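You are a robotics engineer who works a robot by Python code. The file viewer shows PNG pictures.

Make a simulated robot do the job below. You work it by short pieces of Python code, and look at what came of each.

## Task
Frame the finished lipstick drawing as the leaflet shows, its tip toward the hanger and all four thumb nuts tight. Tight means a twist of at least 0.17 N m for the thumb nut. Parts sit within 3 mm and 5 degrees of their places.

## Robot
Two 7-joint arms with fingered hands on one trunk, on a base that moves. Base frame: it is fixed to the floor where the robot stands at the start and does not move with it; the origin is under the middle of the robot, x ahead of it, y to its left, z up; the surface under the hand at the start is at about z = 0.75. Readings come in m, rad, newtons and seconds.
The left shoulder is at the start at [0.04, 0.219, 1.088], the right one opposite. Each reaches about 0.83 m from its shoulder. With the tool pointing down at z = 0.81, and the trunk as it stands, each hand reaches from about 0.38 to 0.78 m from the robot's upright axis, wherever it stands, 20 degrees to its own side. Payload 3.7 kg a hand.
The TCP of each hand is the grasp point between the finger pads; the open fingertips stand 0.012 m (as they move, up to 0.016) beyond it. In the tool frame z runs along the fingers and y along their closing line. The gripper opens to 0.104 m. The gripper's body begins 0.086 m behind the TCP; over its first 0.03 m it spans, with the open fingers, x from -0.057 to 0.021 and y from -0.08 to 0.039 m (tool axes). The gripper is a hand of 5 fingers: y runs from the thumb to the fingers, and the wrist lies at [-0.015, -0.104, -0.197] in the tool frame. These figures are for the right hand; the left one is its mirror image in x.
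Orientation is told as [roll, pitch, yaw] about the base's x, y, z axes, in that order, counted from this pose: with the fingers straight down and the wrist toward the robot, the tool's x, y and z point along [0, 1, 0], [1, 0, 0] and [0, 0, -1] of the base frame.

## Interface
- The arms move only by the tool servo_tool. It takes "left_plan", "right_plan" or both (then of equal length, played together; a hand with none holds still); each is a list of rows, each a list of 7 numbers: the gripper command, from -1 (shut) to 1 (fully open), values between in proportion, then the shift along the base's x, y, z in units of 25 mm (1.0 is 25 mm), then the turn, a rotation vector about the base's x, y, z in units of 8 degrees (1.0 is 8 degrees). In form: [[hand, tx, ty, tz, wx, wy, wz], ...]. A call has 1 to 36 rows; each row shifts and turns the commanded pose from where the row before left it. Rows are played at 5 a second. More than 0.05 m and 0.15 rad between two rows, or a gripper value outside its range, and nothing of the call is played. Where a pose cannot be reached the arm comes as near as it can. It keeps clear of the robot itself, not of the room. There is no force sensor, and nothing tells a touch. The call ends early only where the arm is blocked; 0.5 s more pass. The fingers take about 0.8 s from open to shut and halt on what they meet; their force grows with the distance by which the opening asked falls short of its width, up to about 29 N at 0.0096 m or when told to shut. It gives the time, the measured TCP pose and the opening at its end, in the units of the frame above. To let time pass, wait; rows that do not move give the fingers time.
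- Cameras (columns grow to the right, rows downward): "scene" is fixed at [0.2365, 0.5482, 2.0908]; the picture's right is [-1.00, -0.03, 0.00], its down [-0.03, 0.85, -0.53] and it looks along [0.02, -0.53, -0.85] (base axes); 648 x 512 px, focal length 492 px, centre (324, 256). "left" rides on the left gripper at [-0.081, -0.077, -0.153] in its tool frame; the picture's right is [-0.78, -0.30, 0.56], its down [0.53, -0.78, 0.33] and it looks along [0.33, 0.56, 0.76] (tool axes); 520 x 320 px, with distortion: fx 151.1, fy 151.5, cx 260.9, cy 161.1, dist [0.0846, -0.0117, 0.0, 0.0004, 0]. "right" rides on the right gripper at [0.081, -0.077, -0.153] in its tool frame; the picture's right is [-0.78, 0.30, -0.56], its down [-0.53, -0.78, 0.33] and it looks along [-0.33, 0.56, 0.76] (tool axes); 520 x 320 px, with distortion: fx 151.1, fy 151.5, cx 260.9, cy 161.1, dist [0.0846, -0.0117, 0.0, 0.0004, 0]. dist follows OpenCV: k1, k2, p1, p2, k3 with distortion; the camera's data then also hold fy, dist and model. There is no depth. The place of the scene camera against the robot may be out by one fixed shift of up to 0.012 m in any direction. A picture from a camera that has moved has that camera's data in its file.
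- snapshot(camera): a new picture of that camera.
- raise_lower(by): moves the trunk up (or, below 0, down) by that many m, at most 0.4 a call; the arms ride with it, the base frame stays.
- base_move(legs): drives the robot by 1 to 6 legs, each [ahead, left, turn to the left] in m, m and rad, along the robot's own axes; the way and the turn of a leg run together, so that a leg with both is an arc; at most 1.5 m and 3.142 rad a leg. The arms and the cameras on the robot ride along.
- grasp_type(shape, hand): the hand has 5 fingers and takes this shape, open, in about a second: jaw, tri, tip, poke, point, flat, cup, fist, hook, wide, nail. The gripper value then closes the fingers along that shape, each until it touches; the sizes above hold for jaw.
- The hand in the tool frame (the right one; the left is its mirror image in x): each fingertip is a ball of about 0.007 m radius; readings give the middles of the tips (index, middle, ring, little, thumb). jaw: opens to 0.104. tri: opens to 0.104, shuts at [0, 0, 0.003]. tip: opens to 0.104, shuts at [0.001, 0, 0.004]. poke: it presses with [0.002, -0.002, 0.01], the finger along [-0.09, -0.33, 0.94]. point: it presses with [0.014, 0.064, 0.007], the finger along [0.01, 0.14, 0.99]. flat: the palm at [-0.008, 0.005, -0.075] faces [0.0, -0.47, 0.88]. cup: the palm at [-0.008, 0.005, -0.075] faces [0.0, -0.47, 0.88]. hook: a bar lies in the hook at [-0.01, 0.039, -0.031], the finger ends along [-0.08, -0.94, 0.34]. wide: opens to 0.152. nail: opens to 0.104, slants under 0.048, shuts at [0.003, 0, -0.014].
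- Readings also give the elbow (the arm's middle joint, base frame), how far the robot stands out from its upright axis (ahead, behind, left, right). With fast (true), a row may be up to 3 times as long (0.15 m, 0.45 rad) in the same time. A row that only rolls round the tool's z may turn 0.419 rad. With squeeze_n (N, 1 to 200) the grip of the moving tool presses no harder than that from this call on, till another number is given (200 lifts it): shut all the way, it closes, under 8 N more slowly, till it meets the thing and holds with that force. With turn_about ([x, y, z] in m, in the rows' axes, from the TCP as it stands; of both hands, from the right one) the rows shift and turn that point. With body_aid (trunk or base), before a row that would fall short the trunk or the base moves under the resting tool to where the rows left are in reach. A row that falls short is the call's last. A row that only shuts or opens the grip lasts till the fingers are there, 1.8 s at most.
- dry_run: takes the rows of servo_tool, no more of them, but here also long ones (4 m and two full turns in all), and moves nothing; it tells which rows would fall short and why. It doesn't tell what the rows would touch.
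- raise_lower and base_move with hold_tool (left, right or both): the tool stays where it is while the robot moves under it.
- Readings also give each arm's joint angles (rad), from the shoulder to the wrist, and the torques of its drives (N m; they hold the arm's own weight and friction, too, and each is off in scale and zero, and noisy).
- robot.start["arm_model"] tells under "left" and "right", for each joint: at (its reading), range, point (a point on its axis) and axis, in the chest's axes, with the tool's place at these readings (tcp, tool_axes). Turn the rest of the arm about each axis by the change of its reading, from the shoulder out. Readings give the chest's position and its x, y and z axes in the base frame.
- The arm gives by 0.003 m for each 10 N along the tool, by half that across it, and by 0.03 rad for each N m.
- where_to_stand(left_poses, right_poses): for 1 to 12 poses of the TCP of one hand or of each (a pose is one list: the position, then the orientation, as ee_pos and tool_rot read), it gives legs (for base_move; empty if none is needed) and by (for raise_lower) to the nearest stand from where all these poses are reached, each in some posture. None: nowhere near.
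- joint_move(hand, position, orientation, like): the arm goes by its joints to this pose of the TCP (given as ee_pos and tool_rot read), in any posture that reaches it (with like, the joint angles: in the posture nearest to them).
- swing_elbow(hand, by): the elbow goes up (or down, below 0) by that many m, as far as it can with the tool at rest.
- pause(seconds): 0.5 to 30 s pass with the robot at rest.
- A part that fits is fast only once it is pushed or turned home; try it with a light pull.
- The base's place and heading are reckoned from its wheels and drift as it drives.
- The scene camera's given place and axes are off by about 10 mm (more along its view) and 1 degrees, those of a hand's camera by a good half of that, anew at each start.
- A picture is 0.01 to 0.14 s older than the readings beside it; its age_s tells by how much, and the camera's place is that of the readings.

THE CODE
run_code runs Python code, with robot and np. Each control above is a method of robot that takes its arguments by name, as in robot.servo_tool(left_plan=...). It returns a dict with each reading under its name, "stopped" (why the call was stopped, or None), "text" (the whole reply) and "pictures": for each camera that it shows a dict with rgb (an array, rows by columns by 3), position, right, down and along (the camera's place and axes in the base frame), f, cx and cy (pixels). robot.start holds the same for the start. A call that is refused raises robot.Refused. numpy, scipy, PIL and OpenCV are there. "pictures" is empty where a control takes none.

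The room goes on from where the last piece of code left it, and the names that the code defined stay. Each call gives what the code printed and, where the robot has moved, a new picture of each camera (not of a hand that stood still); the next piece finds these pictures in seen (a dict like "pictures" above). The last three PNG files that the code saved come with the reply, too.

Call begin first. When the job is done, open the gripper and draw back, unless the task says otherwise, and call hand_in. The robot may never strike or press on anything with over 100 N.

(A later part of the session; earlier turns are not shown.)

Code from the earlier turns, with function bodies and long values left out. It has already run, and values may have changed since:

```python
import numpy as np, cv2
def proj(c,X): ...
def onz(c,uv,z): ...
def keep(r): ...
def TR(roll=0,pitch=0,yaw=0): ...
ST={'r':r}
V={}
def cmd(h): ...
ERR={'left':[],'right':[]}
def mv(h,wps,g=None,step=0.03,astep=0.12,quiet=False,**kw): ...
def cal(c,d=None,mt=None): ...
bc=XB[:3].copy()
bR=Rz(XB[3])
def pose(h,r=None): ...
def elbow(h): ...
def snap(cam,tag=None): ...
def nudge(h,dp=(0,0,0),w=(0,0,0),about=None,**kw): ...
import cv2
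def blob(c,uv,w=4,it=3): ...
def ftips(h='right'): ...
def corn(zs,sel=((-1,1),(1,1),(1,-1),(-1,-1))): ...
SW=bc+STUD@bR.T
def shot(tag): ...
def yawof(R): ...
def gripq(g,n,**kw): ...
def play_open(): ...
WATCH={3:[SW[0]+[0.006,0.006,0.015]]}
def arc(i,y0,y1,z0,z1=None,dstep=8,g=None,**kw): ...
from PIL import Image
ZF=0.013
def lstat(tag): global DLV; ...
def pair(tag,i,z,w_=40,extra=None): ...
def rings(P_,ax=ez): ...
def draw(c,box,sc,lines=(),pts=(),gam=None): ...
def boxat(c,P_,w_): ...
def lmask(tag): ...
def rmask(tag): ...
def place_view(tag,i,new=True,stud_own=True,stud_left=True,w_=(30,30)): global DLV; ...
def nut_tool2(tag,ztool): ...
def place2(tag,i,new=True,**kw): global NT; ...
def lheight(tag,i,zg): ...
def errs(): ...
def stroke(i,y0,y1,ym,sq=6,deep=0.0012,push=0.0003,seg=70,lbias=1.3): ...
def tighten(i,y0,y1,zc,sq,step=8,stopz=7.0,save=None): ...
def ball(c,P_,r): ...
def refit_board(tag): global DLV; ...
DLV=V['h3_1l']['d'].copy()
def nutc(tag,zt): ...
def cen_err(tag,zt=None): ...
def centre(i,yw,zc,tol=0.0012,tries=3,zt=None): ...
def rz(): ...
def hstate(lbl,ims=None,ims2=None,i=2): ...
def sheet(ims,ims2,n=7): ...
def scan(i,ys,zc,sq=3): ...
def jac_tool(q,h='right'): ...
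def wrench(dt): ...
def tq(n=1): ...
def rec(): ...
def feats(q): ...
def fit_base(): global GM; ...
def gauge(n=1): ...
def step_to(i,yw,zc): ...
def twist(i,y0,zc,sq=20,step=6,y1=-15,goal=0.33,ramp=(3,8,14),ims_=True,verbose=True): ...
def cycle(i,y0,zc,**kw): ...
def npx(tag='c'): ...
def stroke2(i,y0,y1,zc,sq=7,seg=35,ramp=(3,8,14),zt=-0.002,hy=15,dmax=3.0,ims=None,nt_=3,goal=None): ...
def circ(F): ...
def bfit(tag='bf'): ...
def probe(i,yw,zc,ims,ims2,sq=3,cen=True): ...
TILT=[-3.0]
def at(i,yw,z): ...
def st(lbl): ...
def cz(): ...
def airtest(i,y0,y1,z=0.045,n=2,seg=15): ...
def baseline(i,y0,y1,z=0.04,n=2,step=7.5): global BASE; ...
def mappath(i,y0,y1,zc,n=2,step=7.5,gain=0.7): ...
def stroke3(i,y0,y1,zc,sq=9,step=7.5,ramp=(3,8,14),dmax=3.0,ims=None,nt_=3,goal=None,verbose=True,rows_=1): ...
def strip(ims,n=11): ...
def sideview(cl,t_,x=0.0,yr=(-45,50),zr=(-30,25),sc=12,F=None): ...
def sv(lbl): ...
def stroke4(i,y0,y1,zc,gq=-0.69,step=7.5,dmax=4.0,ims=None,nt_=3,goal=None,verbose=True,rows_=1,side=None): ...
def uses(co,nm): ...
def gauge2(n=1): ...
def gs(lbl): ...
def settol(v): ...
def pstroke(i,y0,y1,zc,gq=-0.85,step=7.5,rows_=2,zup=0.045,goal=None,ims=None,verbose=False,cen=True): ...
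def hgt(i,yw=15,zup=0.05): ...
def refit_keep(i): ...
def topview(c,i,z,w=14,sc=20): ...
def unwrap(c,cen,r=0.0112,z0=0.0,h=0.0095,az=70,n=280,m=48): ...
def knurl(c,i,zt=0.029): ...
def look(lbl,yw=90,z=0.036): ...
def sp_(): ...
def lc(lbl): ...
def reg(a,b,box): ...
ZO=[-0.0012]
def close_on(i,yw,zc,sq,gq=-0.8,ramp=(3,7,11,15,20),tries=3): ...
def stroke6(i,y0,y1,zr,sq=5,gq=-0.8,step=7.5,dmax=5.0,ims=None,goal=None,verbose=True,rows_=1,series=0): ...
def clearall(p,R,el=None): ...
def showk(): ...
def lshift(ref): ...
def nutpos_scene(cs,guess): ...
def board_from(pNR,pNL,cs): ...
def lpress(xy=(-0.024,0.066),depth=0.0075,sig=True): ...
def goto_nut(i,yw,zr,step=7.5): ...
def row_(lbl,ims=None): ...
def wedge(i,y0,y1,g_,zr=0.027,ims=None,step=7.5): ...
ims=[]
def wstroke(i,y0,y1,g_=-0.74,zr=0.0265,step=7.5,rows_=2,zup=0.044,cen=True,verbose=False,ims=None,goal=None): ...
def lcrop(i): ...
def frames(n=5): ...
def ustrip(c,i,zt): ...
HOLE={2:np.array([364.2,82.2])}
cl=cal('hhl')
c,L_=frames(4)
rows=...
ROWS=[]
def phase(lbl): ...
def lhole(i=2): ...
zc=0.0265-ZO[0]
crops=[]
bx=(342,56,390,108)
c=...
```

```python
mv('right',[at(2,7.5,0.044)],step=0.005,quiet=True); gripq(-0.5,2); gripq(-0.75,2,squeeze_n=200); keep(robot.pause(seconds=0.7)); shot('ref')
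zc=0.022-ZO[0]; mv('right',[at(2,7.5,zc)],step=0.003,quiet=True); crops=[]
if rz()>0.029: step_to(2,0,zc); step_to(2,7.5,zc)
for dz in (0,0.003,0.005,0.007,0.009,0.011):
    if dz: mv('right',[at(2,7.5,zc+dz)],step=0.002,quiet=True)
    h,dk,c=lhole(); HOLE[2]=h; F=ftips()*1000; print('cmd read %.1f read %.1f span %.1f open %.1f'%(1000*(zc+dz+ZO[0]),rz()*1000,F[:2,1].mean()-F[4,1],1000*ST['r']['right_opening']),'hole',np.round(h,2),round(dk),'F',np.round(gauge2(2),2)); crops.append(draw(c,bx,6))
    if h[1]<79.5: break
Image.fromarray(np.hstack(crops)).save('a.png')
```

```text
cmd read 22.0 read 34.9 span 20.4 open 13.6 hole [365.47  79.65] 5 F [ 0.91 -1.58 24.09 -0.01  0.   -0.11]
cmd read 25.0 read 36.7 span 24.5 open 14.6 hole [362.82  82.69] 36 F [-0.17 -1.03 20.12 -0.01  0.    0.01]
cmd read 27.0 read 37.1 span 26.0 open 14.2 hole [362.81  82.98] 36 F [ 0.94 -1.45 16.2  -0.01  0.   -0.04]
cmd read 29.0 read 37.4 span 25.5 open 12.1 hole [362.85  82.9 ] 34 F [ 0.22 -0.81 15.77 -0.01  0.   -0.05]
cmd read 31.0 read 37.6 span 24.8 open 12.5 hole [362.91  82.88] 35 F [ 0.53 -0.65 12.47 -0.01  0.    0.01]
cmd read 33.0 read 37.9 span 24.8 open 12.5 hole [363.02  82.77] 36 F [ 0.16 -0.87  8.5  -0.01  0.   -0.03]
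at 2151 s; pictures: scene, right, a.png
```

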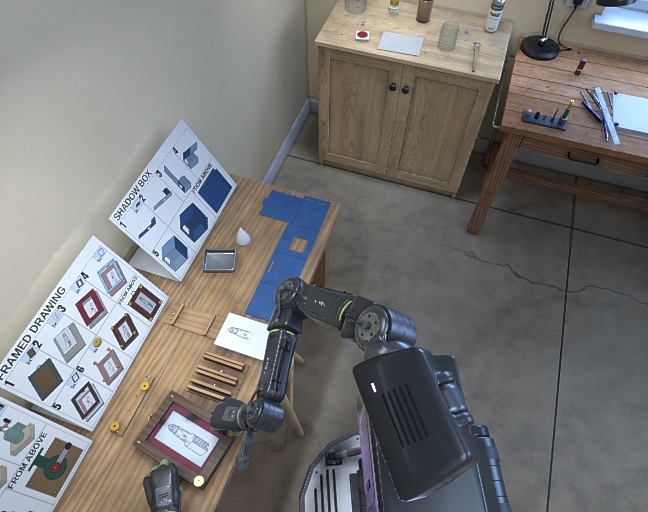

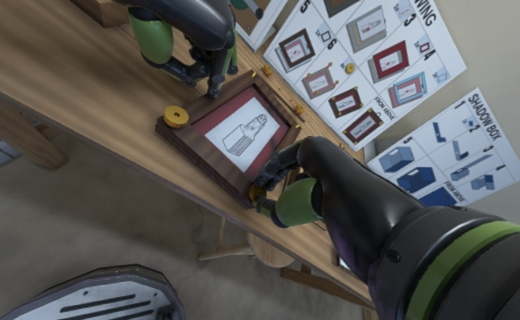

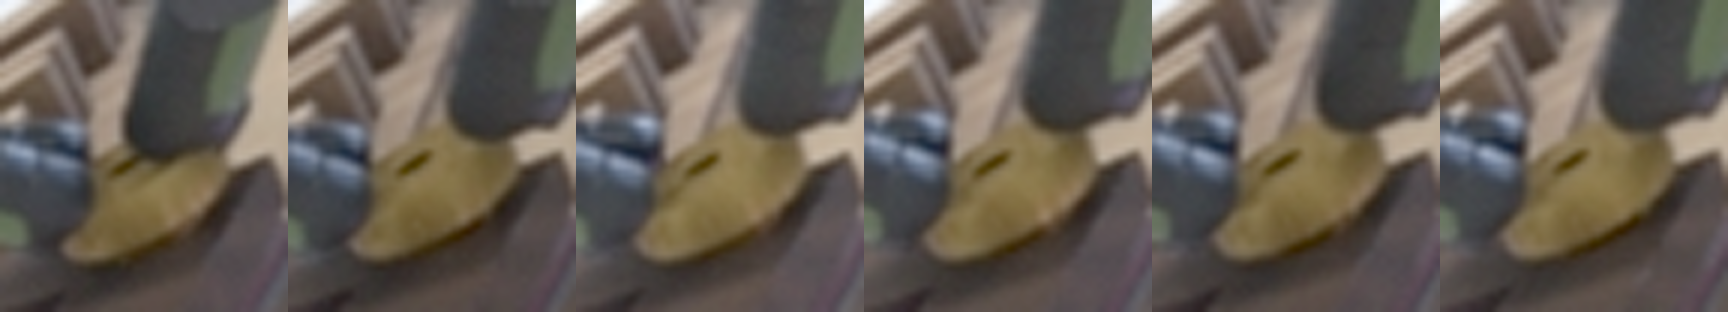

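```python
mv('right',[at(2,7.5,0.044)],step=0.005,quiet=True); gripq(-0.3,2); HOLE[2]=np.array([363.5,82.5])
zc=goto_nut(2,7.5,0.0258); shot('ref'); h,dk,c=lhole(); HOLE[2]=h; crops=[draw(c,bx,6)]; print('open',np.round(h,2),'read %.1f'%(rz()*1000))
gripq(-1,2,squeeze_n=3)
for dz in (0,0.002,0.004,0.006):
    if dz: mv('right',[at(2,7.5,zc+dz)],step=0.002,quiet=True)
    h,dk,c=lhole(); HOLE[2]=h; F=ftips()*1000; print('cmd read %.1f read %.1f span %.1f open %.1f'%(1000*(zc+dz+ZO[0]),rz()*1000,F[:2,1].mean()-F[4,1],1000*ST['r']['right_opening']),'hole',np.round(h,2),round(dk),'F',np.round(gauge2(),2),np.round(F[[0,1,4]],1).tolist()); crops.append(draw(c,bx,6))
    if h[1]<79.5 or F[:2,1].mean()-F[4,1]<22: break
if h[1]<79.5 and dk>15: mv('right',[at(2,7.5,zc)],step=0.002,quiet=True)
play_open(); h,dk,c=lhole(); crops.append(draw(c,bx,6)); print('open',np.round(h,2))
Image.fromarray(np.hstack(crops)).save('a.png')
```

```text
open [363.71  82.38] read 28.0
cmd read 25.9 read 37.7 span 21.3 open 4.5 hole [363.15  82.28] 35 F [ 0.89 -0.12 20.32 -0.    0.   -0.04] [[8.7, 5.6, 4.5], [-9.9, 13.8, 5.5], [-0.4, -11.6, 3.0]]
open [363.7   82.35]
at 2158 s; pictures: scene, right, a.png
```

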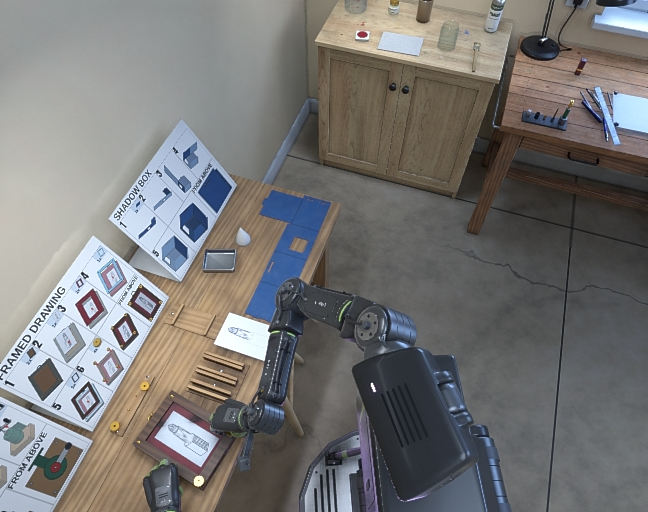

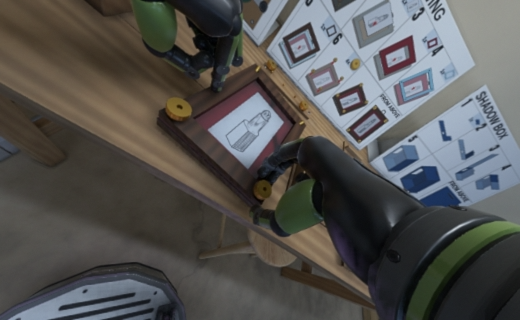

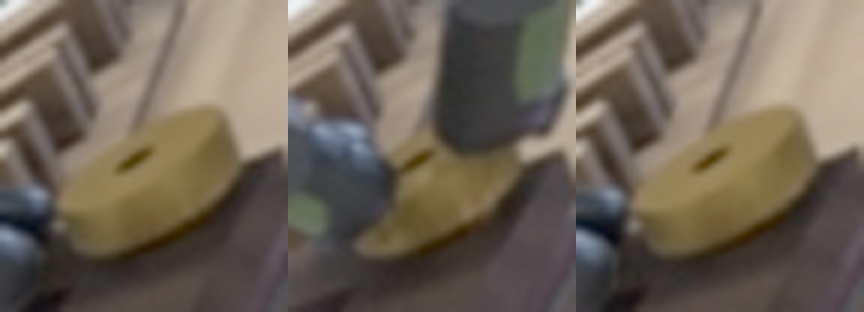

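```python
def fixelbow(i,z=1.14):
    yc=yawof(cmd('right')[1]); mv('right',[at(i,yc,0.055)],step=0.006,quiet=True,g=-0.3); arc(i,yc,15,0.055) if abs(yc-15)>1 else None
    d=z-elbow('right')[2]
    if d>0.02: keep(robot.swing_elbow(hand='right',by=float(d)))
    ep=errs()[0]; print('   elbow',np.round(elbow('right'),3),'err',np.round(ep,1),np.round(ST['r']['right_joint angles'],2),cz()); return ep
fixelbow(2); refit_keep(2); TILT[0]=-2.0; ROWS=[]; HOLE[2]=np.array([363.7,82.35]); phase('start')
for k in range(4):
    r=wstroke(2,-15,60,g_=-0.715,zr=0.0245); phase('ccw')
    if r[2]>4: break
```

```text
elbow [0.363 0.133 1.133] err [-1.8 -0.8 -2.4] [ 1.4   0.67 -2.05  2.19  0.46 -1.44  2.02] 1184.6
   board [448.6 471.1] yaw -5.73 n [41] med 0.18
   studs moved [[1.8, -5.1], [0.4, -4.9], [0.6, -3.0], [2.0, -3.1]]
    start phase 9.2 deg amp 0.60 [364.32  82.13]
end e [0.7 0.4] [0.1 0.9] Mz [0.02, -0.1, -0.13, 0.0, -0.04, 0.05] F [ 1.4 -0.3  6.9] read [26, 26, 25, 26, 30, 27] span 30.6 nut [1.3 2.3] moved 4.3 0.98 12 s
    ccw phase 6.9 deg amp 0.43 [364.18  82.45]
at 2179 s; pictures: scene, right
```

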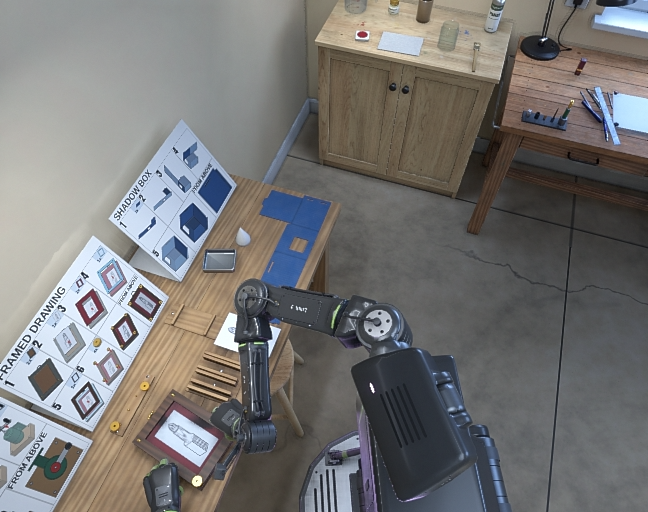

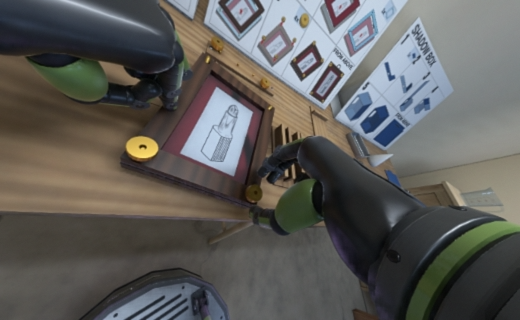

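```python
refit_keep(2); hgt(2,-15)
for k in range(5):
    r=wstroke(2,-15,60,g_=-0.715,zr=0.0255); hgt(2,-15)
    if r[2]>1.5: refit_keep(2); hgt(2,-15)
    if r[2]>6: break
```

```text
board [449.4 470.5] yaw -7.26 n [39] med 0.07
   studs moved [[2.3, -3.4], [-1.3, -2.9], [-0.7, 2.1], [2.9, 1.7]]
   height 30.20 side 1.5 [363.77  82.62] dk 46
end e [-0.1  0.6] [-0.6  0.5] Mz [0.01, -0.07, -0.08, 0.03, -0.0, 0.01] F [-0.4 -0.9  1.4] read [26, 26, 26, 27, 25, 25] span 32.2 nut [1.6 3.4] moved 1.8 0.98 11 s
   height 30.30 side 1.4 [362.07  82.03] dk 50
   board [449.7 470.4] yaw -7.29 n [41] med 0.08
   studs moved [[0.3, -0.1], [0.2, -0.1], [0.2, -0.0], [0.3, -0.0]]
   height 30.40 side 1.2 [362.02  82.04] dk 49
end e [-0.1  0.6] [-0.9  0.2] Mz [0.21, 0.02, 0.01, 0.06, 0.02, -0.01] F [-0.  -0.3  1.3] read [36, 26, 26, 25, 27, 28] span 31.0 nut [2.2 2.4] moved 1.8 0.95 12 s
   height 30.40 side 1.0 [362.68  85.55] dk 44
   board [449.5 470.3] yaw -7.70 n [39] med 0.1
   studs moved [[0.3, -0.9], [-0.7, -0.8], [-0.5, 0.6], [0.5, 0.5]]
   height 30.40 side 1.5 [362.83  84.68] dk 48
end e [-0.6 -0.7] [ 0.3 -0.2] Mz [0.09, -0.04, 0.06, 0.08, 0.01, 0.05] F [ 1.  -1.2  2.5] read [35, 28, 27, 27, 27, 27] span 32.5 nut [1.2 2.6] moved 2.6 0.95 14 s
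   height 30.60 side 1.2 [362.59  83.42] dk 45
   board [449.7 469.8] yaw -8.20 n [39] med 0.14
   studs moved [[0.6, -1.3], [-0.6, -1.2], [-0.3, 0.5], [0.8, 0.3]]
   height 30.60 side 1.4 [362.56  83.39] dk 47
end e [-0.  -0.7] [ 3.  -0.6] Mz [0.1, 0.09, 0.1, -0.05, 0.11, 0.02] F [-0.2  0.  17.5] read [36, 34, 34, 34, 35, 33] span 24.0 nut [ 4.7 -0.2] moved 4.8 0.93 11 s
   height 30.80 side 0.5 [358.51  85.7 ] dk 38
   board [454.8 468.2] yaw -9.06 n [44] med 0.16
   studs moved [[5.9, -3.2], [3.9, -2.9], [4.3, -0.1], [6.3, -0.4]]
   height 30.60 side 1.7 [357.99  85.91] dk 34
end e [ 1.2 -0.2] [-1.4 -1. ] Mz [0.07, 0.18, 0.16, 0.03, 0.02, 0.01] F [-1.1 -0.9 15.6] read [35, 36, 34, 32, 34, 34] span 22.8 nut [ 6.4 -0.1] moved 7.0 0.97 12 s
   height 30.90 side -0.3 [353.85  87.69] dk 36
   board [459.7 466.6] yaw -9.95 n [44] med 0.19
   studs moved [[5.7, -3.3], [3.7, -2.9], [4.1, 0.0], [6.2, -0.3]]
   height 30.50 side 1.2 [354.    87.78] dk 36
at 2261 s; pictures: scene, right
```

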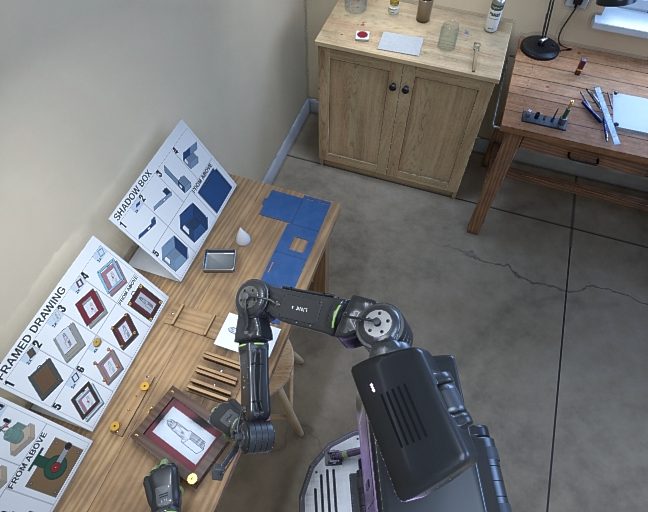

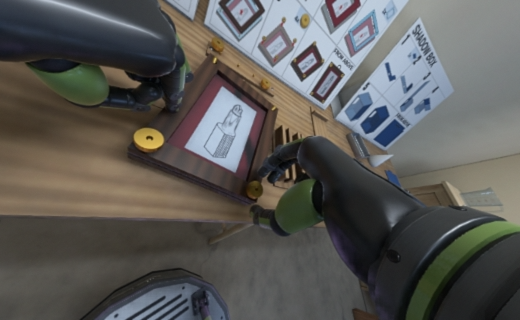

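```python
def ltq(): return np.array(ST['r']['left_joint torques'])
def lforce(dt):
    J=jac_tool(np.array(ST['r']['left_joint angles']),'left')[:,:3]; sg=np.array([0.8,0.8,0.6,0.6,0.12,0.12,0.07]); f=np.linalg.lstsq(J/sg[:,None],dt/sg,rcond=None)[0]; return pose('left')[1]@f
lstat('l9'); shot('ref'); T0=[]
for k in range(3): keep(robot.pause(seconds=0.5)); T0.append(ltq())
T0=np.mean(T0,0); ax=bR@[1,0,0]
for d_ in (-0.003,-0.003,0.006,0.003,-0.003):
    nudge('left',ax*d_,step=0.003); L_=[]
    for k in range(5):
        L_.append(round(float(lforce(ltq()-T0)@ax),1)); keep(robot.pause(seconds=0.5 if k<3 else 2))
    print('shift %.0f'%(d_*1000),'F along',L_,'tip',np.round(ftips('left')[0]*1000,1),'err',np.round((pose('left')[0]-cmd('left')[0])*1000,1),lshift('refl')); bfit()
```

```text
l9 cmd z 778.8 err [3.8 1.3 8.9] tip on board [-41.5  71.   17.8] tip in tool [-2.2  1.4  2.9] tq [ 7.9  0.9  0.6  1.6 -0.7 -0.3  0. ]
shift -3 F along [-3.9, -5.2, -6.3, -7.1, -4.5] tip [-2.4  0.4  2.9] err [6.2 1.6 8.6] [([-1.1, 0.3], 0.97)]
   board [459.8 466.6] yaw -9.93 n [45] med 0.2
   studs moved [[0.1, 0.1], [0.1, 0.0], [0.1, -0.0], [0.1, -0.0]]
shift -3 F along [-6.3, -6.4, -4.9, -4.7, -4.3] tip [-1.3  3.2  4.5] err [4.8 2.8 8.3] [([-3.2, -3.0], 0.96)]
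   board [459.8 466.6] yaw -9.92 n [45] med 0.2
   studs moved [[-0.0, -0.0], [-0.0, -0.0], [-0.0, -0.0], [-0.0, -0.0]]
shift 6 F along [6.0, 7.4, 7.0, 6.4, 6.6] tip [-1.9  3.2  4. ] err [1.7 2.2 7.7] [([-1.2, -1.8], 0.97)]
   board [459.7 466.5] yaw -9.98 n [44] med 0.16
   studs moved [[-0.0, -0.2], [-0.2, -0.2], [-0.1, 0.0], [0.0, 0.0]]
shift 3 F along [8.3, 8.1, 7.9, 7.7, 7.6] tip [-2.5  4.8  4. ] err [1.8 1.8 7.4] [([0.1, -0.5], 0.97)]
   board [459.8 466.4] yaw -9.99 n [44] med 0.16
   studs moved [[0.1, -0.1], [0.1, -0.1], [0.1, -0.1], [0.1, -0.1]]
shift -3 F along [-0.4, -0.1, -0.7, -2.3, -4.2] tip [-1.5  3.8  3.7] err [5.4 1.7 8.9] [([0.3, 0.2], 0.98)]
   board [459.7 466.4] yaw -9.97 n [44] med 0.16
   studs moved [[-0.1, 0.0], [-0.0, -0.0], [-0.1, -0.1], [-0.1, -0.1]]
at 2293 s; pictures: scene, a.png
```

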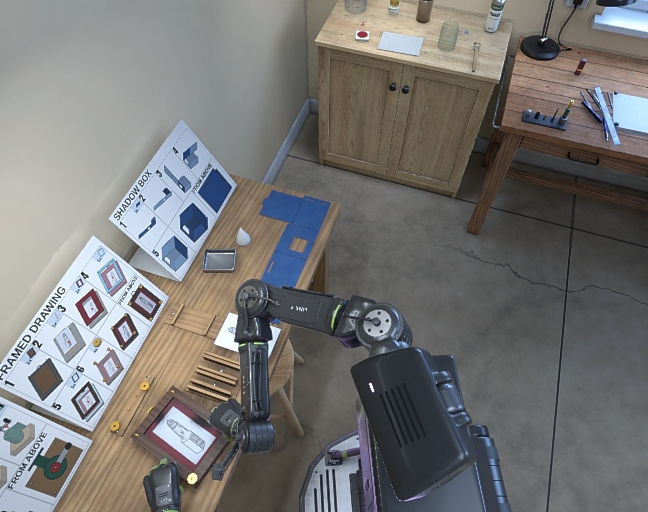

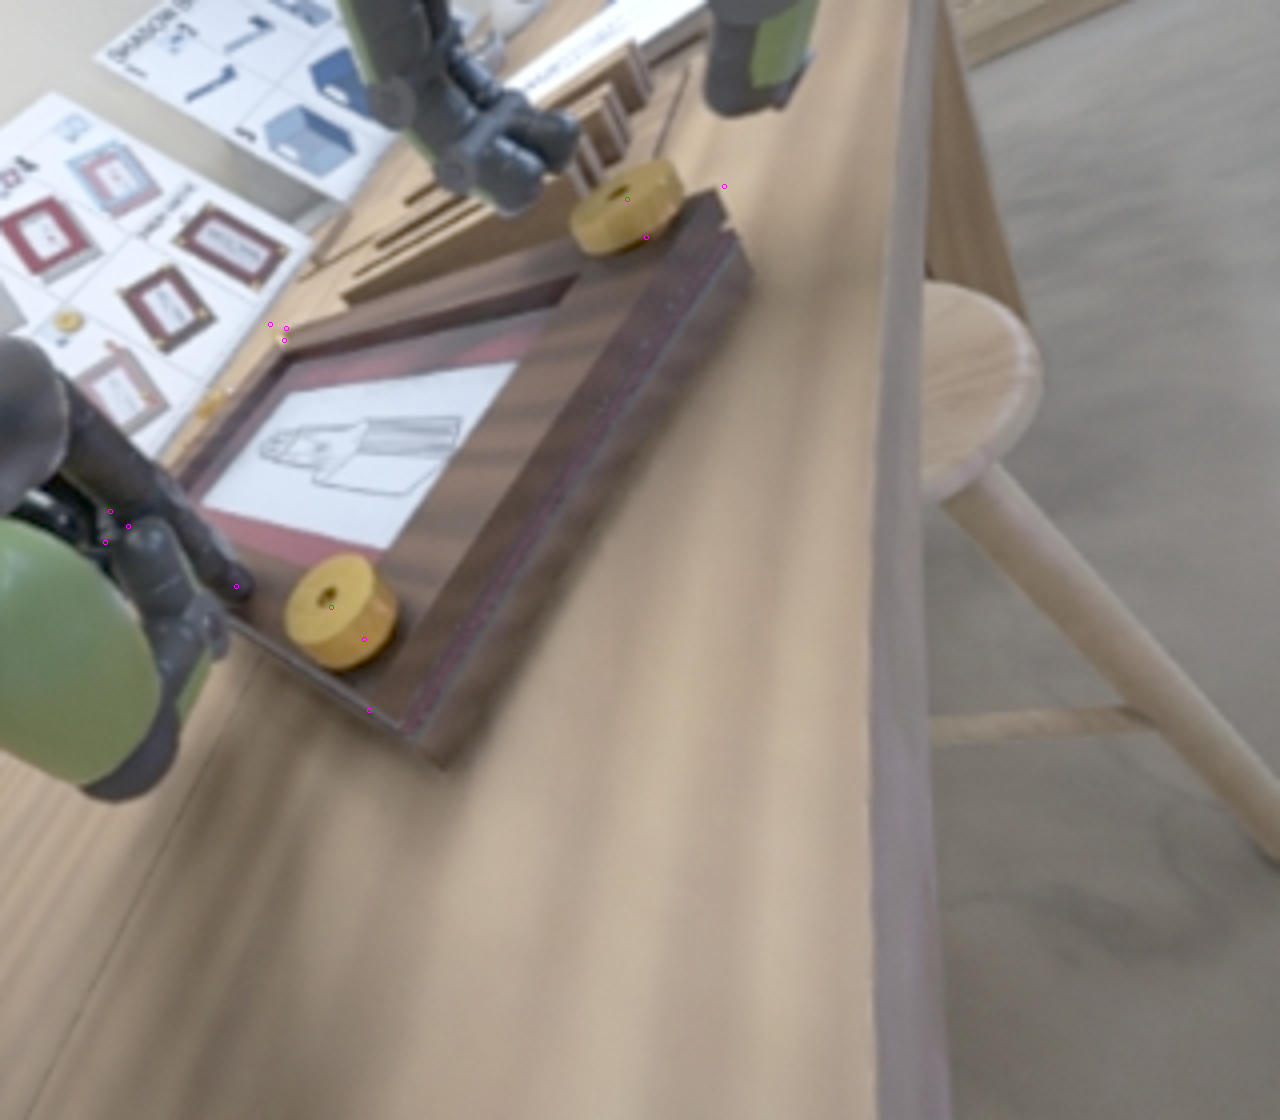

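```python
nudge('left',(0,0,0.018),step=0.004); lpress(depth=0.009); WATCH[2]=[SW[3]+[0,0,0.028]]; TILT[0]=-1.0
def fstroke(i,y0,y1,sq=15,pre=0.005,gq=-1,step=7.5,ims=None,ramp=(3,9,15),goal=None,hold=0):
    goto_nut(i,y0,0.029); zc=0.026-pre-ZO[0]
    mv('right',[at(i,y0,0.044)],step=0.005,quiet=True); gripq(-0.5,2,squeeze_n=200); keep(robot.pause(seconds=0.5)); shot('ref')
    mv('right',[at(i,y0,zc)],step=0.004,quiet=True); z0,n0,m_=row_('down',ims); why='end'; MZ=[]; y_=y0
    for k,s_ in enumerate([r_ for r_ in ramp if r_<sq-1.5]+[sq]):
        gripq(gq,2 if k==0 else 1,squeeze_n=s_); z_,n1,m_=row_('%d N'%s_,ims)
        if z_>0.0305: why='climb'; break
    if why=='end':
        for y_ in np.arange(y0-step,y1-0.1,-step):
            step_to(i,y_,zc); z_,n1,m_=row_('y %.1f'%y_,ims); MZ.append(m_); F=ftips()*1000
            if z_>0.0305: why='climb'; break
            if np.linalg.norm(n1-n0)>7.5 or F[:2,1].mean()-F[4,1]<19: why='drift'; break
            if goal and len(MZ)>1 and np.mean(MZ[-2:])>goal: why='goal'; break
    for k in range(hold if why in('end','goal') else 0): keep(robot.pause(seconds=0.5)); row_('held')
    gripq(-0.5,2); row_('opened',ims); mv('right',[at(i,y_,0.044)],step=0.005,quiet=True); gripq(-0.3,1); print(why); return why,MZ
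ims=[]; r=fstroke(2,45,-15,ims=ims); strip(ims,7); refit_keep(2); hgt(2,-15)
```

```text
l1 cmd z 796.8 err [3.7 1.5 1.5] tip on board [-42.8  69.6  26.7] tip in tool [-2.9  0.2  3.5] tq [13.8 -0.7  6.4  5.   0.1  0.4  0.2]
[17.9 -6.8 -6.7]
l2 cmd z 793.1 err [3.6 0.2 2.3] tip on board [-23.7  65.7  24.7] tip in tool [-2.9  0.2  3.5] tq [13.5 -1.1  6.6  5.   0.2  0.2  0.2]
l4 cmd z 778.4 err [ 2.2  1.4 10.4] tip on board [-22.6  67.8  17.6] tip in tool [-1.9  1.4  3. ] tq [ 8.4  1.   1.5  1.4 -0.7  0.4 -0.1]
  down     nut [1.  1.3] span 41.0 open 26.8 read 25.8 ye 0.33 t567 [ 0.07 -0.07 -0.12] Mz -0.02 F [-0. -1.  7.] tips [[8.0, 19.8, 3.8], [-8.7, 20.0, 3.5], [-0.1, -21.1, 2.9]] [1.2, -3.8]
  3 N      nut [3.9 0.5] span 26.5 open 6.9 read 27.0 ye 0.16 t567 [0.34 0.58 0.08] Mz 0.10 F [ 3. -1.  8.] tips [[9.6, 11.1, 5.2], [-8.7, 8.6, 3.8], [0.4, -16.7, 3.5]] [1.4, -2.8]
  9 N      nut [7.2 1.8] span 21.5 open 6.4 read 26.9 ye 0.10 t567 [0.18 1.55 0.21] Mz 0.05 F [ 8.  5. 16.] tips [[11.3, 12.2, 5.0], [-8.9, 5.2, 3.1], [0.8, -12.8, 2.8]] [0.8, -1.7]
Traceback (most recent call last):
  File "code331", line 17, in <module>
    ims=[]; r=fstroke(2,45,-15,ims=ims); strip(ims,7); refit_keep(2); hgt(2,-15)
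              ~~~~~~~^^^^^^^^^^^^^^^^^^
  File "code331", line 7, in fstroke
    gripq(gq,2 if k==0 else 1,squeeze_n=s_); z_,n1,m_=row_('%d N'%s_,ims)
    ~~~~~^^^^^^^^^^^^^^^^^^^^^^^^^^^^^^^^^^
  File "code214", line 18, in gripq
    with contextlib.redirect_stdout(io.StringIO()): grip('right',g,n,**kw)
                                                    ~~~~^^^^^^^^^^^^^^^^^^
  File "code123", line 11, in play
    guard(); return _play0(h,rows,**kw)
                    ~~~~~~^^^^^^^^^^^^^
RuntimeError: move fell short
at 2314 s; pictures: scene, right, left, a.png
```

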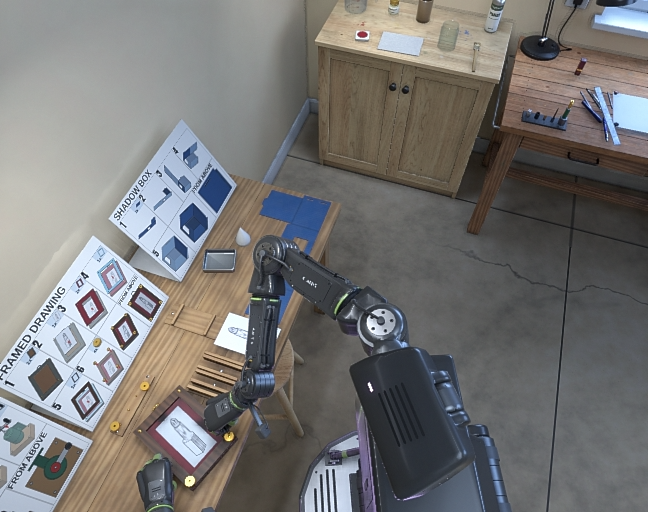

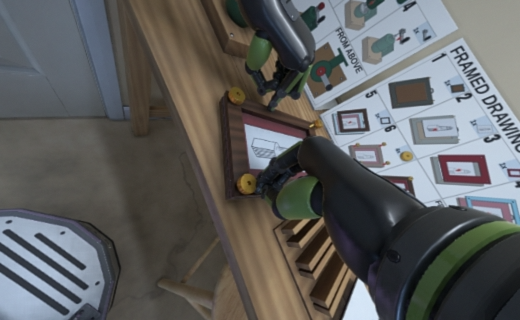

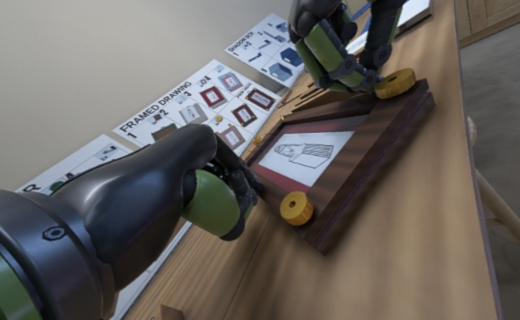

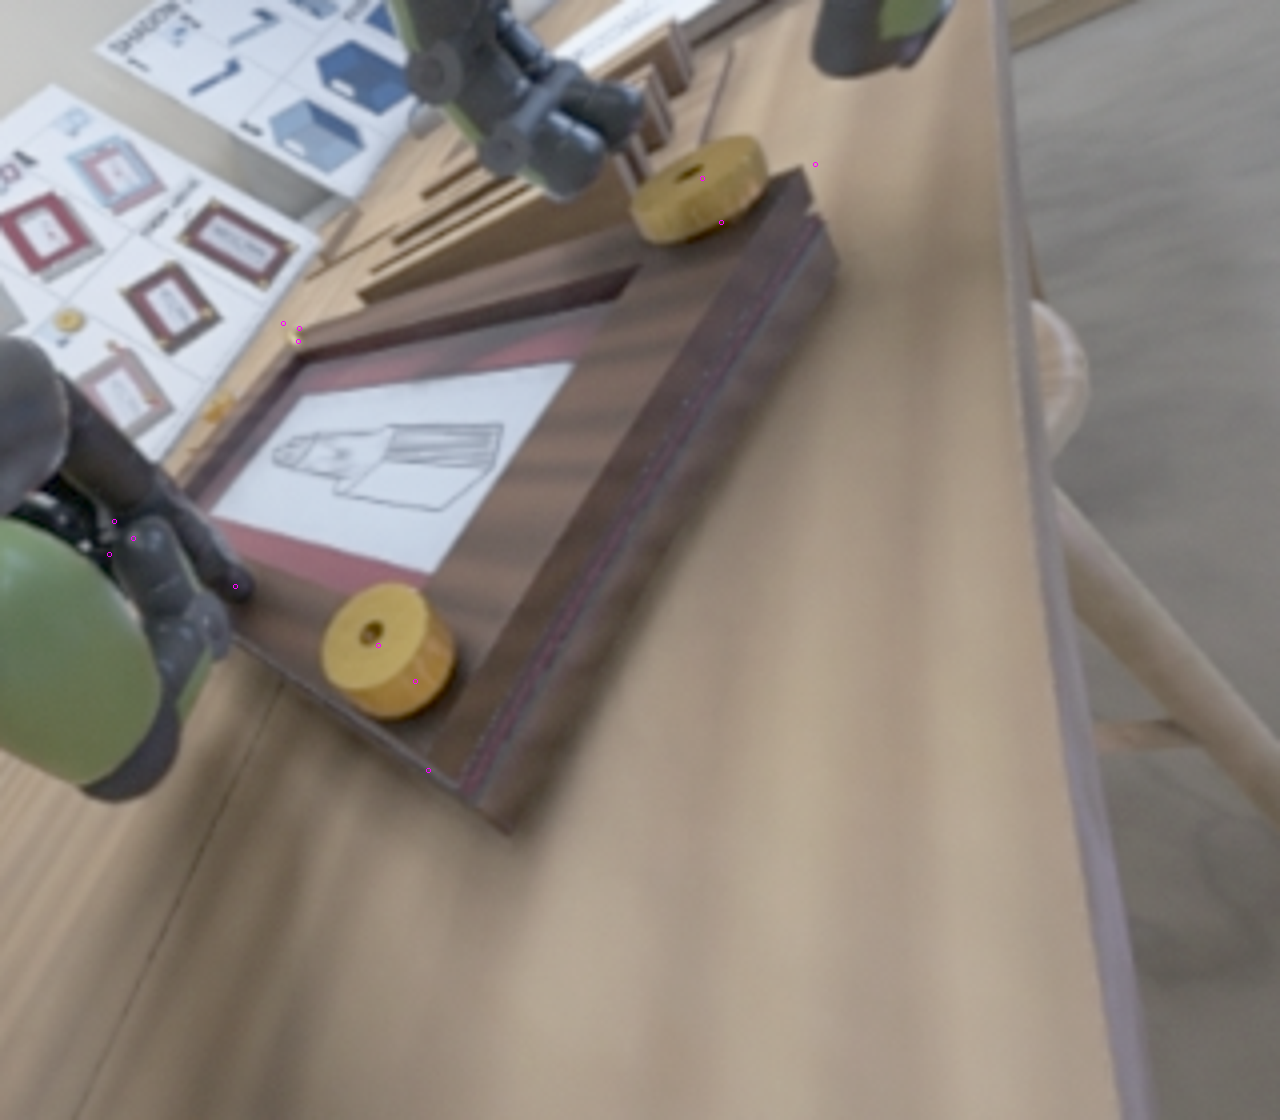

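```python
print(ST['r']['text'][:300], ST['r']['stopped']); print(np.round(ftips()*1000,1).tolist(), rz(), np.round(gauge2(),2), ERR[-1] if isinstance(ERR,list) else ERR)
print(np.round((cmd('right')[0]-at(2,45,0.021-ZO[0])[0])*1000,1)); strip(ims,7)
snap('scene','r1s'); cs1=cal('r1s'); Image.fromarray(draw(cs1,(115,365,265,505),8,lines=[corn((ZF,))[[0,1,2,3,0]]])).save('b.png')
```

```text
time_s: 2314.4
left_ee_pos: [0.6189, 0.3398, 0.7888]
left_tool_rot: [0.052, -0.504, -1.235]
left_opening: 0.0002
left_shape: poke
left_fingertips: [[-0.0033, -0.0015, 0.0029], [0.0089, -0.004, -0.0473], [0.0251, -0.0067, -0.0548], [0.0373, -0.0092, -0.0603], [-0.006, -0.0026, -0.0408]]
left_joint an stopped in row 1 (right hand): the arm was blocked; the commanded pose is now the measured one
[[6.8, -1.1, 1.1], [-9.8, -4.2, 0.1], [-25.3, -3.7, -65.1], [-37.9, -5.0, -71.5], [0.8, 6.3, -3.2]] 0.02617142757124513 [ 1.43 -2.94 -3.36 -0.   -0.   -0.07] {'left': [array([ 2.6105, -1.2807, -3.7   , -0.0044,  0.3234, -0.0467]), array([ 5.3555,  0.3857, -2.9509,  0.0047,  0.0388,  0.0237]), array([ 4.6838,  1.4165, -2.5335, -0.3129, -0.1945,  0.1772]), array([ 2.1215, -0.8335, -3.3827, -0.3783, -0.1101, -0.1353]), array([ 2.2495, -0.6505, -2.0615, -0.4376,  0.0086, -0.2395]), array([ 3.0175, -0.9905, -1.1819, -0.3594, -0.0476, -0.0138]), array([ 2.4951,  0.3779, -0.3227, -0.0641, -0.0641, -0.1707]), array([ 2.9776,  0.0127, -0.3986, -0.1118,  0.2001, -0.0925]), array([ 2.9131, -1.9935, -1.2125, -0.0193,  0.1583,  0.0952]), array([ 3.0251, -1.7338, -0.9125, -0.0003,  0.1407,  0.0318]), array([ 2.9322, -1.7707, -1.1125, -0.0003,  0.1407,  0.0318]), array([ 2.9175, -1.4499, -1.5591, -0.0003,  0.1407,  0.0318]), array([ 2.6734,  1.3698, -0.5992, -0.0002,  0.1407, -0.0828]), array([ 0.9008,  0.9884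, -0.5118, -0.045 , -0.3   , -0.0372]), array([ 1.9595, -0.3982, -0.6071, -0.1538, -0.3493,  0.2187]), array([ 2.0197, -0.2968, -0.8952,  0.0488, -0.0155, -0.0743]), array([ 2.1751,  1.9235, -0.4392,  0.111 ,  0.1507, -0.2764]), array([ 2.2218, -0.0336, -1.6026, -0.1917,  0.04  , -0.0516]), array([ 1.6126,  0.4416, -0.201 , -0.0986,  0.0376,  0.1153]), array([ 2.556 ,  1.8193, -0.2001, -0.0865, -0.079 ,  0.2021]), array([ 2.0628, -1.9118, -1.9   , -0.0005,  0.233 ,  0.2697]), array([ 2.0628, -1.9118, -1.6   , -0.0003,  0.1184,  0.2697]), array([ 1.7753,  1.1692,  0.9   , -0.0003,  0.1184,  0.2697]), array([ 3.6827,  0.3067, -2.3   , -0.0003,  0.1184,  0.2697]), array([ 3.3988,  1.2509, -2.2   , -0.2433,  0.1402, -0.0774]), array([ 1.4816, -0.4813, -0.9   , -0.3428, -0.1478,  0.2549]), array([ 2.481 , -1.7497, -0.7408, -0.2629, -0.2076, -0.1577]), array([ 3.4421, -0.6673, -0.6866,  0.1302,  0.1065,  0.2057]), array([ 3.7065, -0.4611,  0.0216, -0.1927,  0.1953,  0.3432]), array([ 3.1394,  1.5667, -0.1702,  0.0421,  0.0233,  0.0616]), array([ 3.18  ,  0.5164,  0.0049, -0.022 ,  0.0666, -0.0419]), array([ 3.1874,  1.0269, -1.1951,  0.0873,  0.0275, -0.045 ]), array([ 3.6461, -1.481 , -0.5951,  0.0873,  0.0275, -0.045 ]), array([ 3.9833, -0.1633, -1.6951,  0.0873,  0.0275, -0.045 ]), array([ 3.4078, -0.0692,  0.1049,  0.0873,  0.0275, -0.045 ]), array([ 2.9444,  0.2847,  0.6049,  0.0873,  0.0275, -0.045 ]), array([ 3.2422,  0.6183,  2.7049,  0.1096, -0.0864, -0.048 ]), array([ 2.9837,  1.2688,  4.0049, -0.1852, -0.0072, -0.1838]), array([ 4.0023,  0.0595,  2.1049, -0.0417, -0.3495,  0.1214]), array([ 4.7115,  0.1739,  3.8049, -0.1839, -0.2722, -0.0176]), array([ 4.7472, -0.4575,  3.5049, -0.1839, -0.2722, -0.0176]), array([ 4.5101,  1.4928,  2.9049, -0.1839, -0.2722, -0.0176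]), array([ 4.8437,  1.195 ,  6.2049, -0.3903, -0.3837,  0.0125]), array([ 5.1594,  1.2128, 10.0049, -0.4109, -0.5351,  0.182 ]), array([ 3.0268,  2.5174,  4.3049, -0.184 , -0.2722, -0.0749]), array([ 4.2305,  1.3437,  3.5805, -0.2168, -0.2341, -0.0449]), array([ 4.4521,  0.7861,  3.24  , -0.2383, -0.3849, -0.1047]), array([ 3.8242,  2.3659,  6.14  , -0.2379, -0.3851,  0.0098]), array([ 3.3238,  2.8127,  3.14  , -0.0745, -0.3113,  0.0942]), array([ 4.1179,  2.3403,  3.24  , -0.2277, -0.3094, -0.1321]), array([ 2.2951,  0.9702,  3.6907, -0.162 , -0.3858, -0.0775]), array([ 2.1806,  0.9457,  4.2036, -0.162 , -0.3858, -0.0775]), array([ 2.0507,  1.0017, 10.7036, -0.3461, -0.6108,  0.065 ]), array([ 5.382 ,  2.7849,  9.1036, -0.5083, -0.6854,  0.2097]), array([ 6.6677,  3.2171,  7.8036, -0.509 , -0.6849,  0.0951]), array([ 1.3311,  3.0831,  9.3036, -0.5314, -0.5711, -0.0172]), array([ 1.325 ,  1.8681,  7.3036, -0.5208, -0.4956, -0.0447]), array([ 4.5812,  3.2987,  6.7036, -0.5314, -0.5711, -0.0172]), array([ 3.6674,  1.5366,  1.5036, -0.0866, -0.1219, -0.1595]), array([ 2.9419,  0.9254,  0.4036, -0.1616, -0.386 ,  0.0371]), array([ 2.7019,  0.6017,  1.8036, -0.2273, -0.3096, -0.0175]), array([ 3.6109,  0.2098,  2.3162, -0.2273, -0.3096, -0.0175]), array([ 3.2152,  2.3966,  2.6084, -0.2273, -0.3096, -0.0175]), array([ 2.2287,  1.3588, 10.4084, -0.6077, -0.5704, -0.0447])], 'right': []}
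[ 6.  -6.   2.8]
at 2314 s; pictures: a.png, b.png
```

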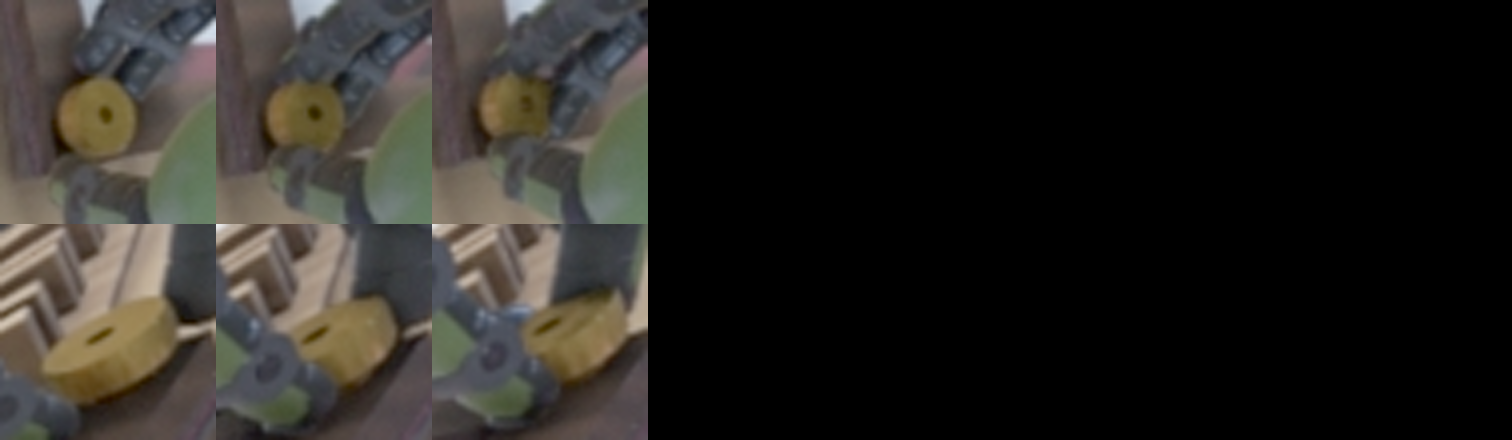

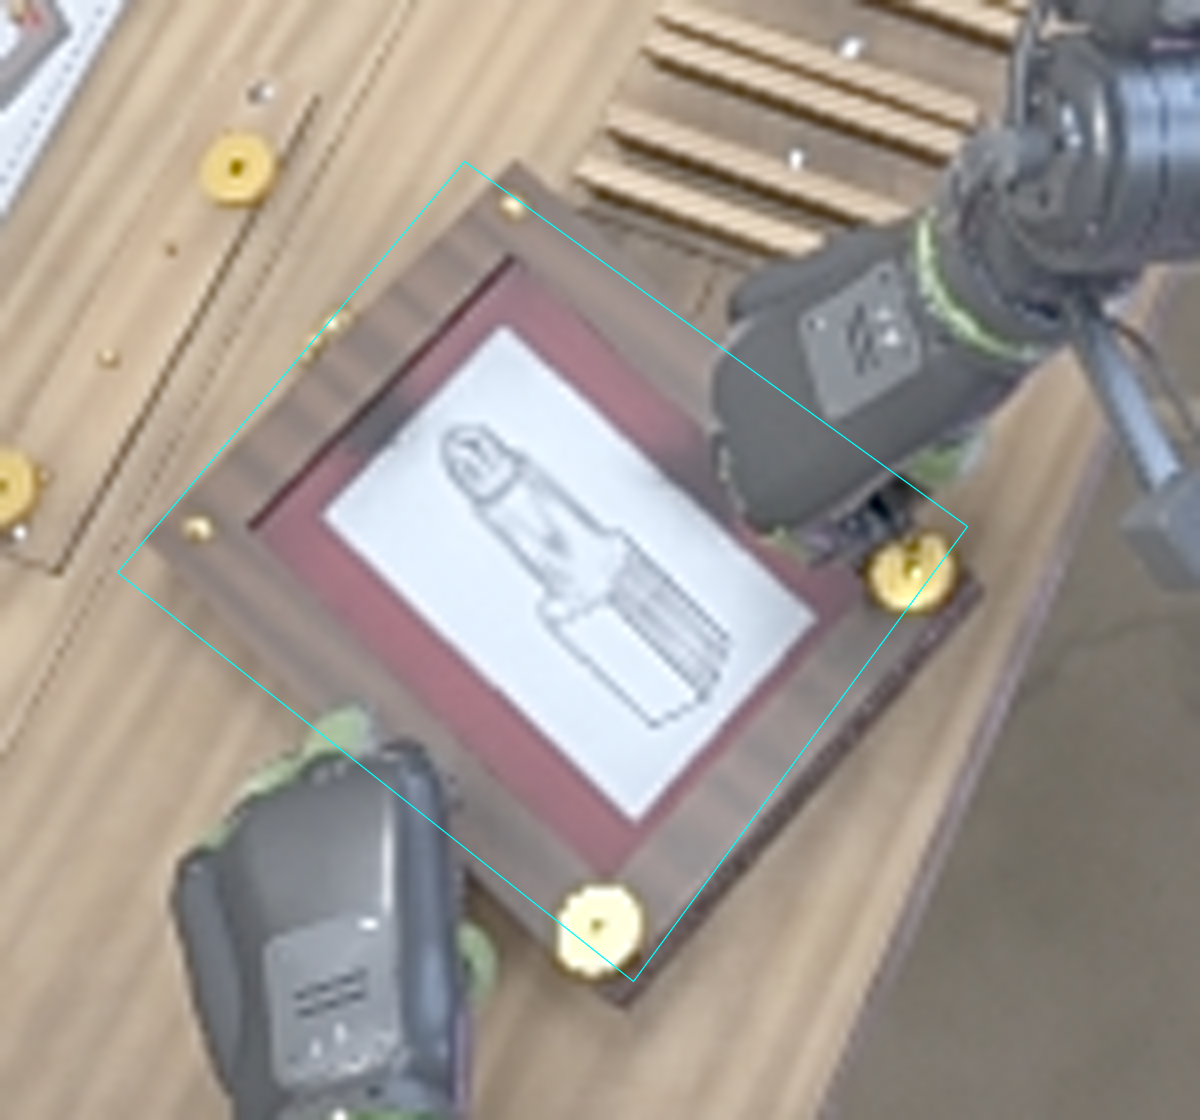

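```python
nudge('right',(0,0,0.035),step=0.006); gripq(-0.3,3,squeeze_n=30); nudge('left',(0,0,0.035),step=0.006)
p,R=cmd('right'); mv('right',[(p+[-0.02,-0.05,0.01],TR(0,0,15))],step=0.02,astep=0.14,quiet=True)
snap('scene','r1s'); cs1=cal('r1s'); board_from((912/8+115,572/8+365),(600/8+115,930/8+365),cs1); bfit(); bfit()
Image.fromarray(draw(cs1,(115,365,265,505),8,lines=[corn((ZF,))[[0,1,2,3,0]]])).save('a.png'); print(np.round(SW,4),np.round(errs()[0],1))
```

```text
[0.4547 0.4672 0.7941] -15.14642073178396
   board [451.7 469.5] yaw -16.94 n [45] med 0.15
   studs moved [[-1.8, -1.2], [-5.9, 0.0], [-4.2, 5.8], [-0.2, 4.6]]
   board [451.7 469.5] yaw -16.94 n [45] med 0.15
   studs moved [[0.0, -0.0], [-0.0, -0.0], [0.0, 0.0], [0.0, 0.0]]
[[0.5629 0.5062 0.7661]
 [0.5236 0.3771 0.7661]
 [0.3405 0.4329 0.7661]
 [0.3798 0.562  0.7661]] [-1.4  0.2  1.4]
at 2321 s; pictures: scene, right, left, a.png
```

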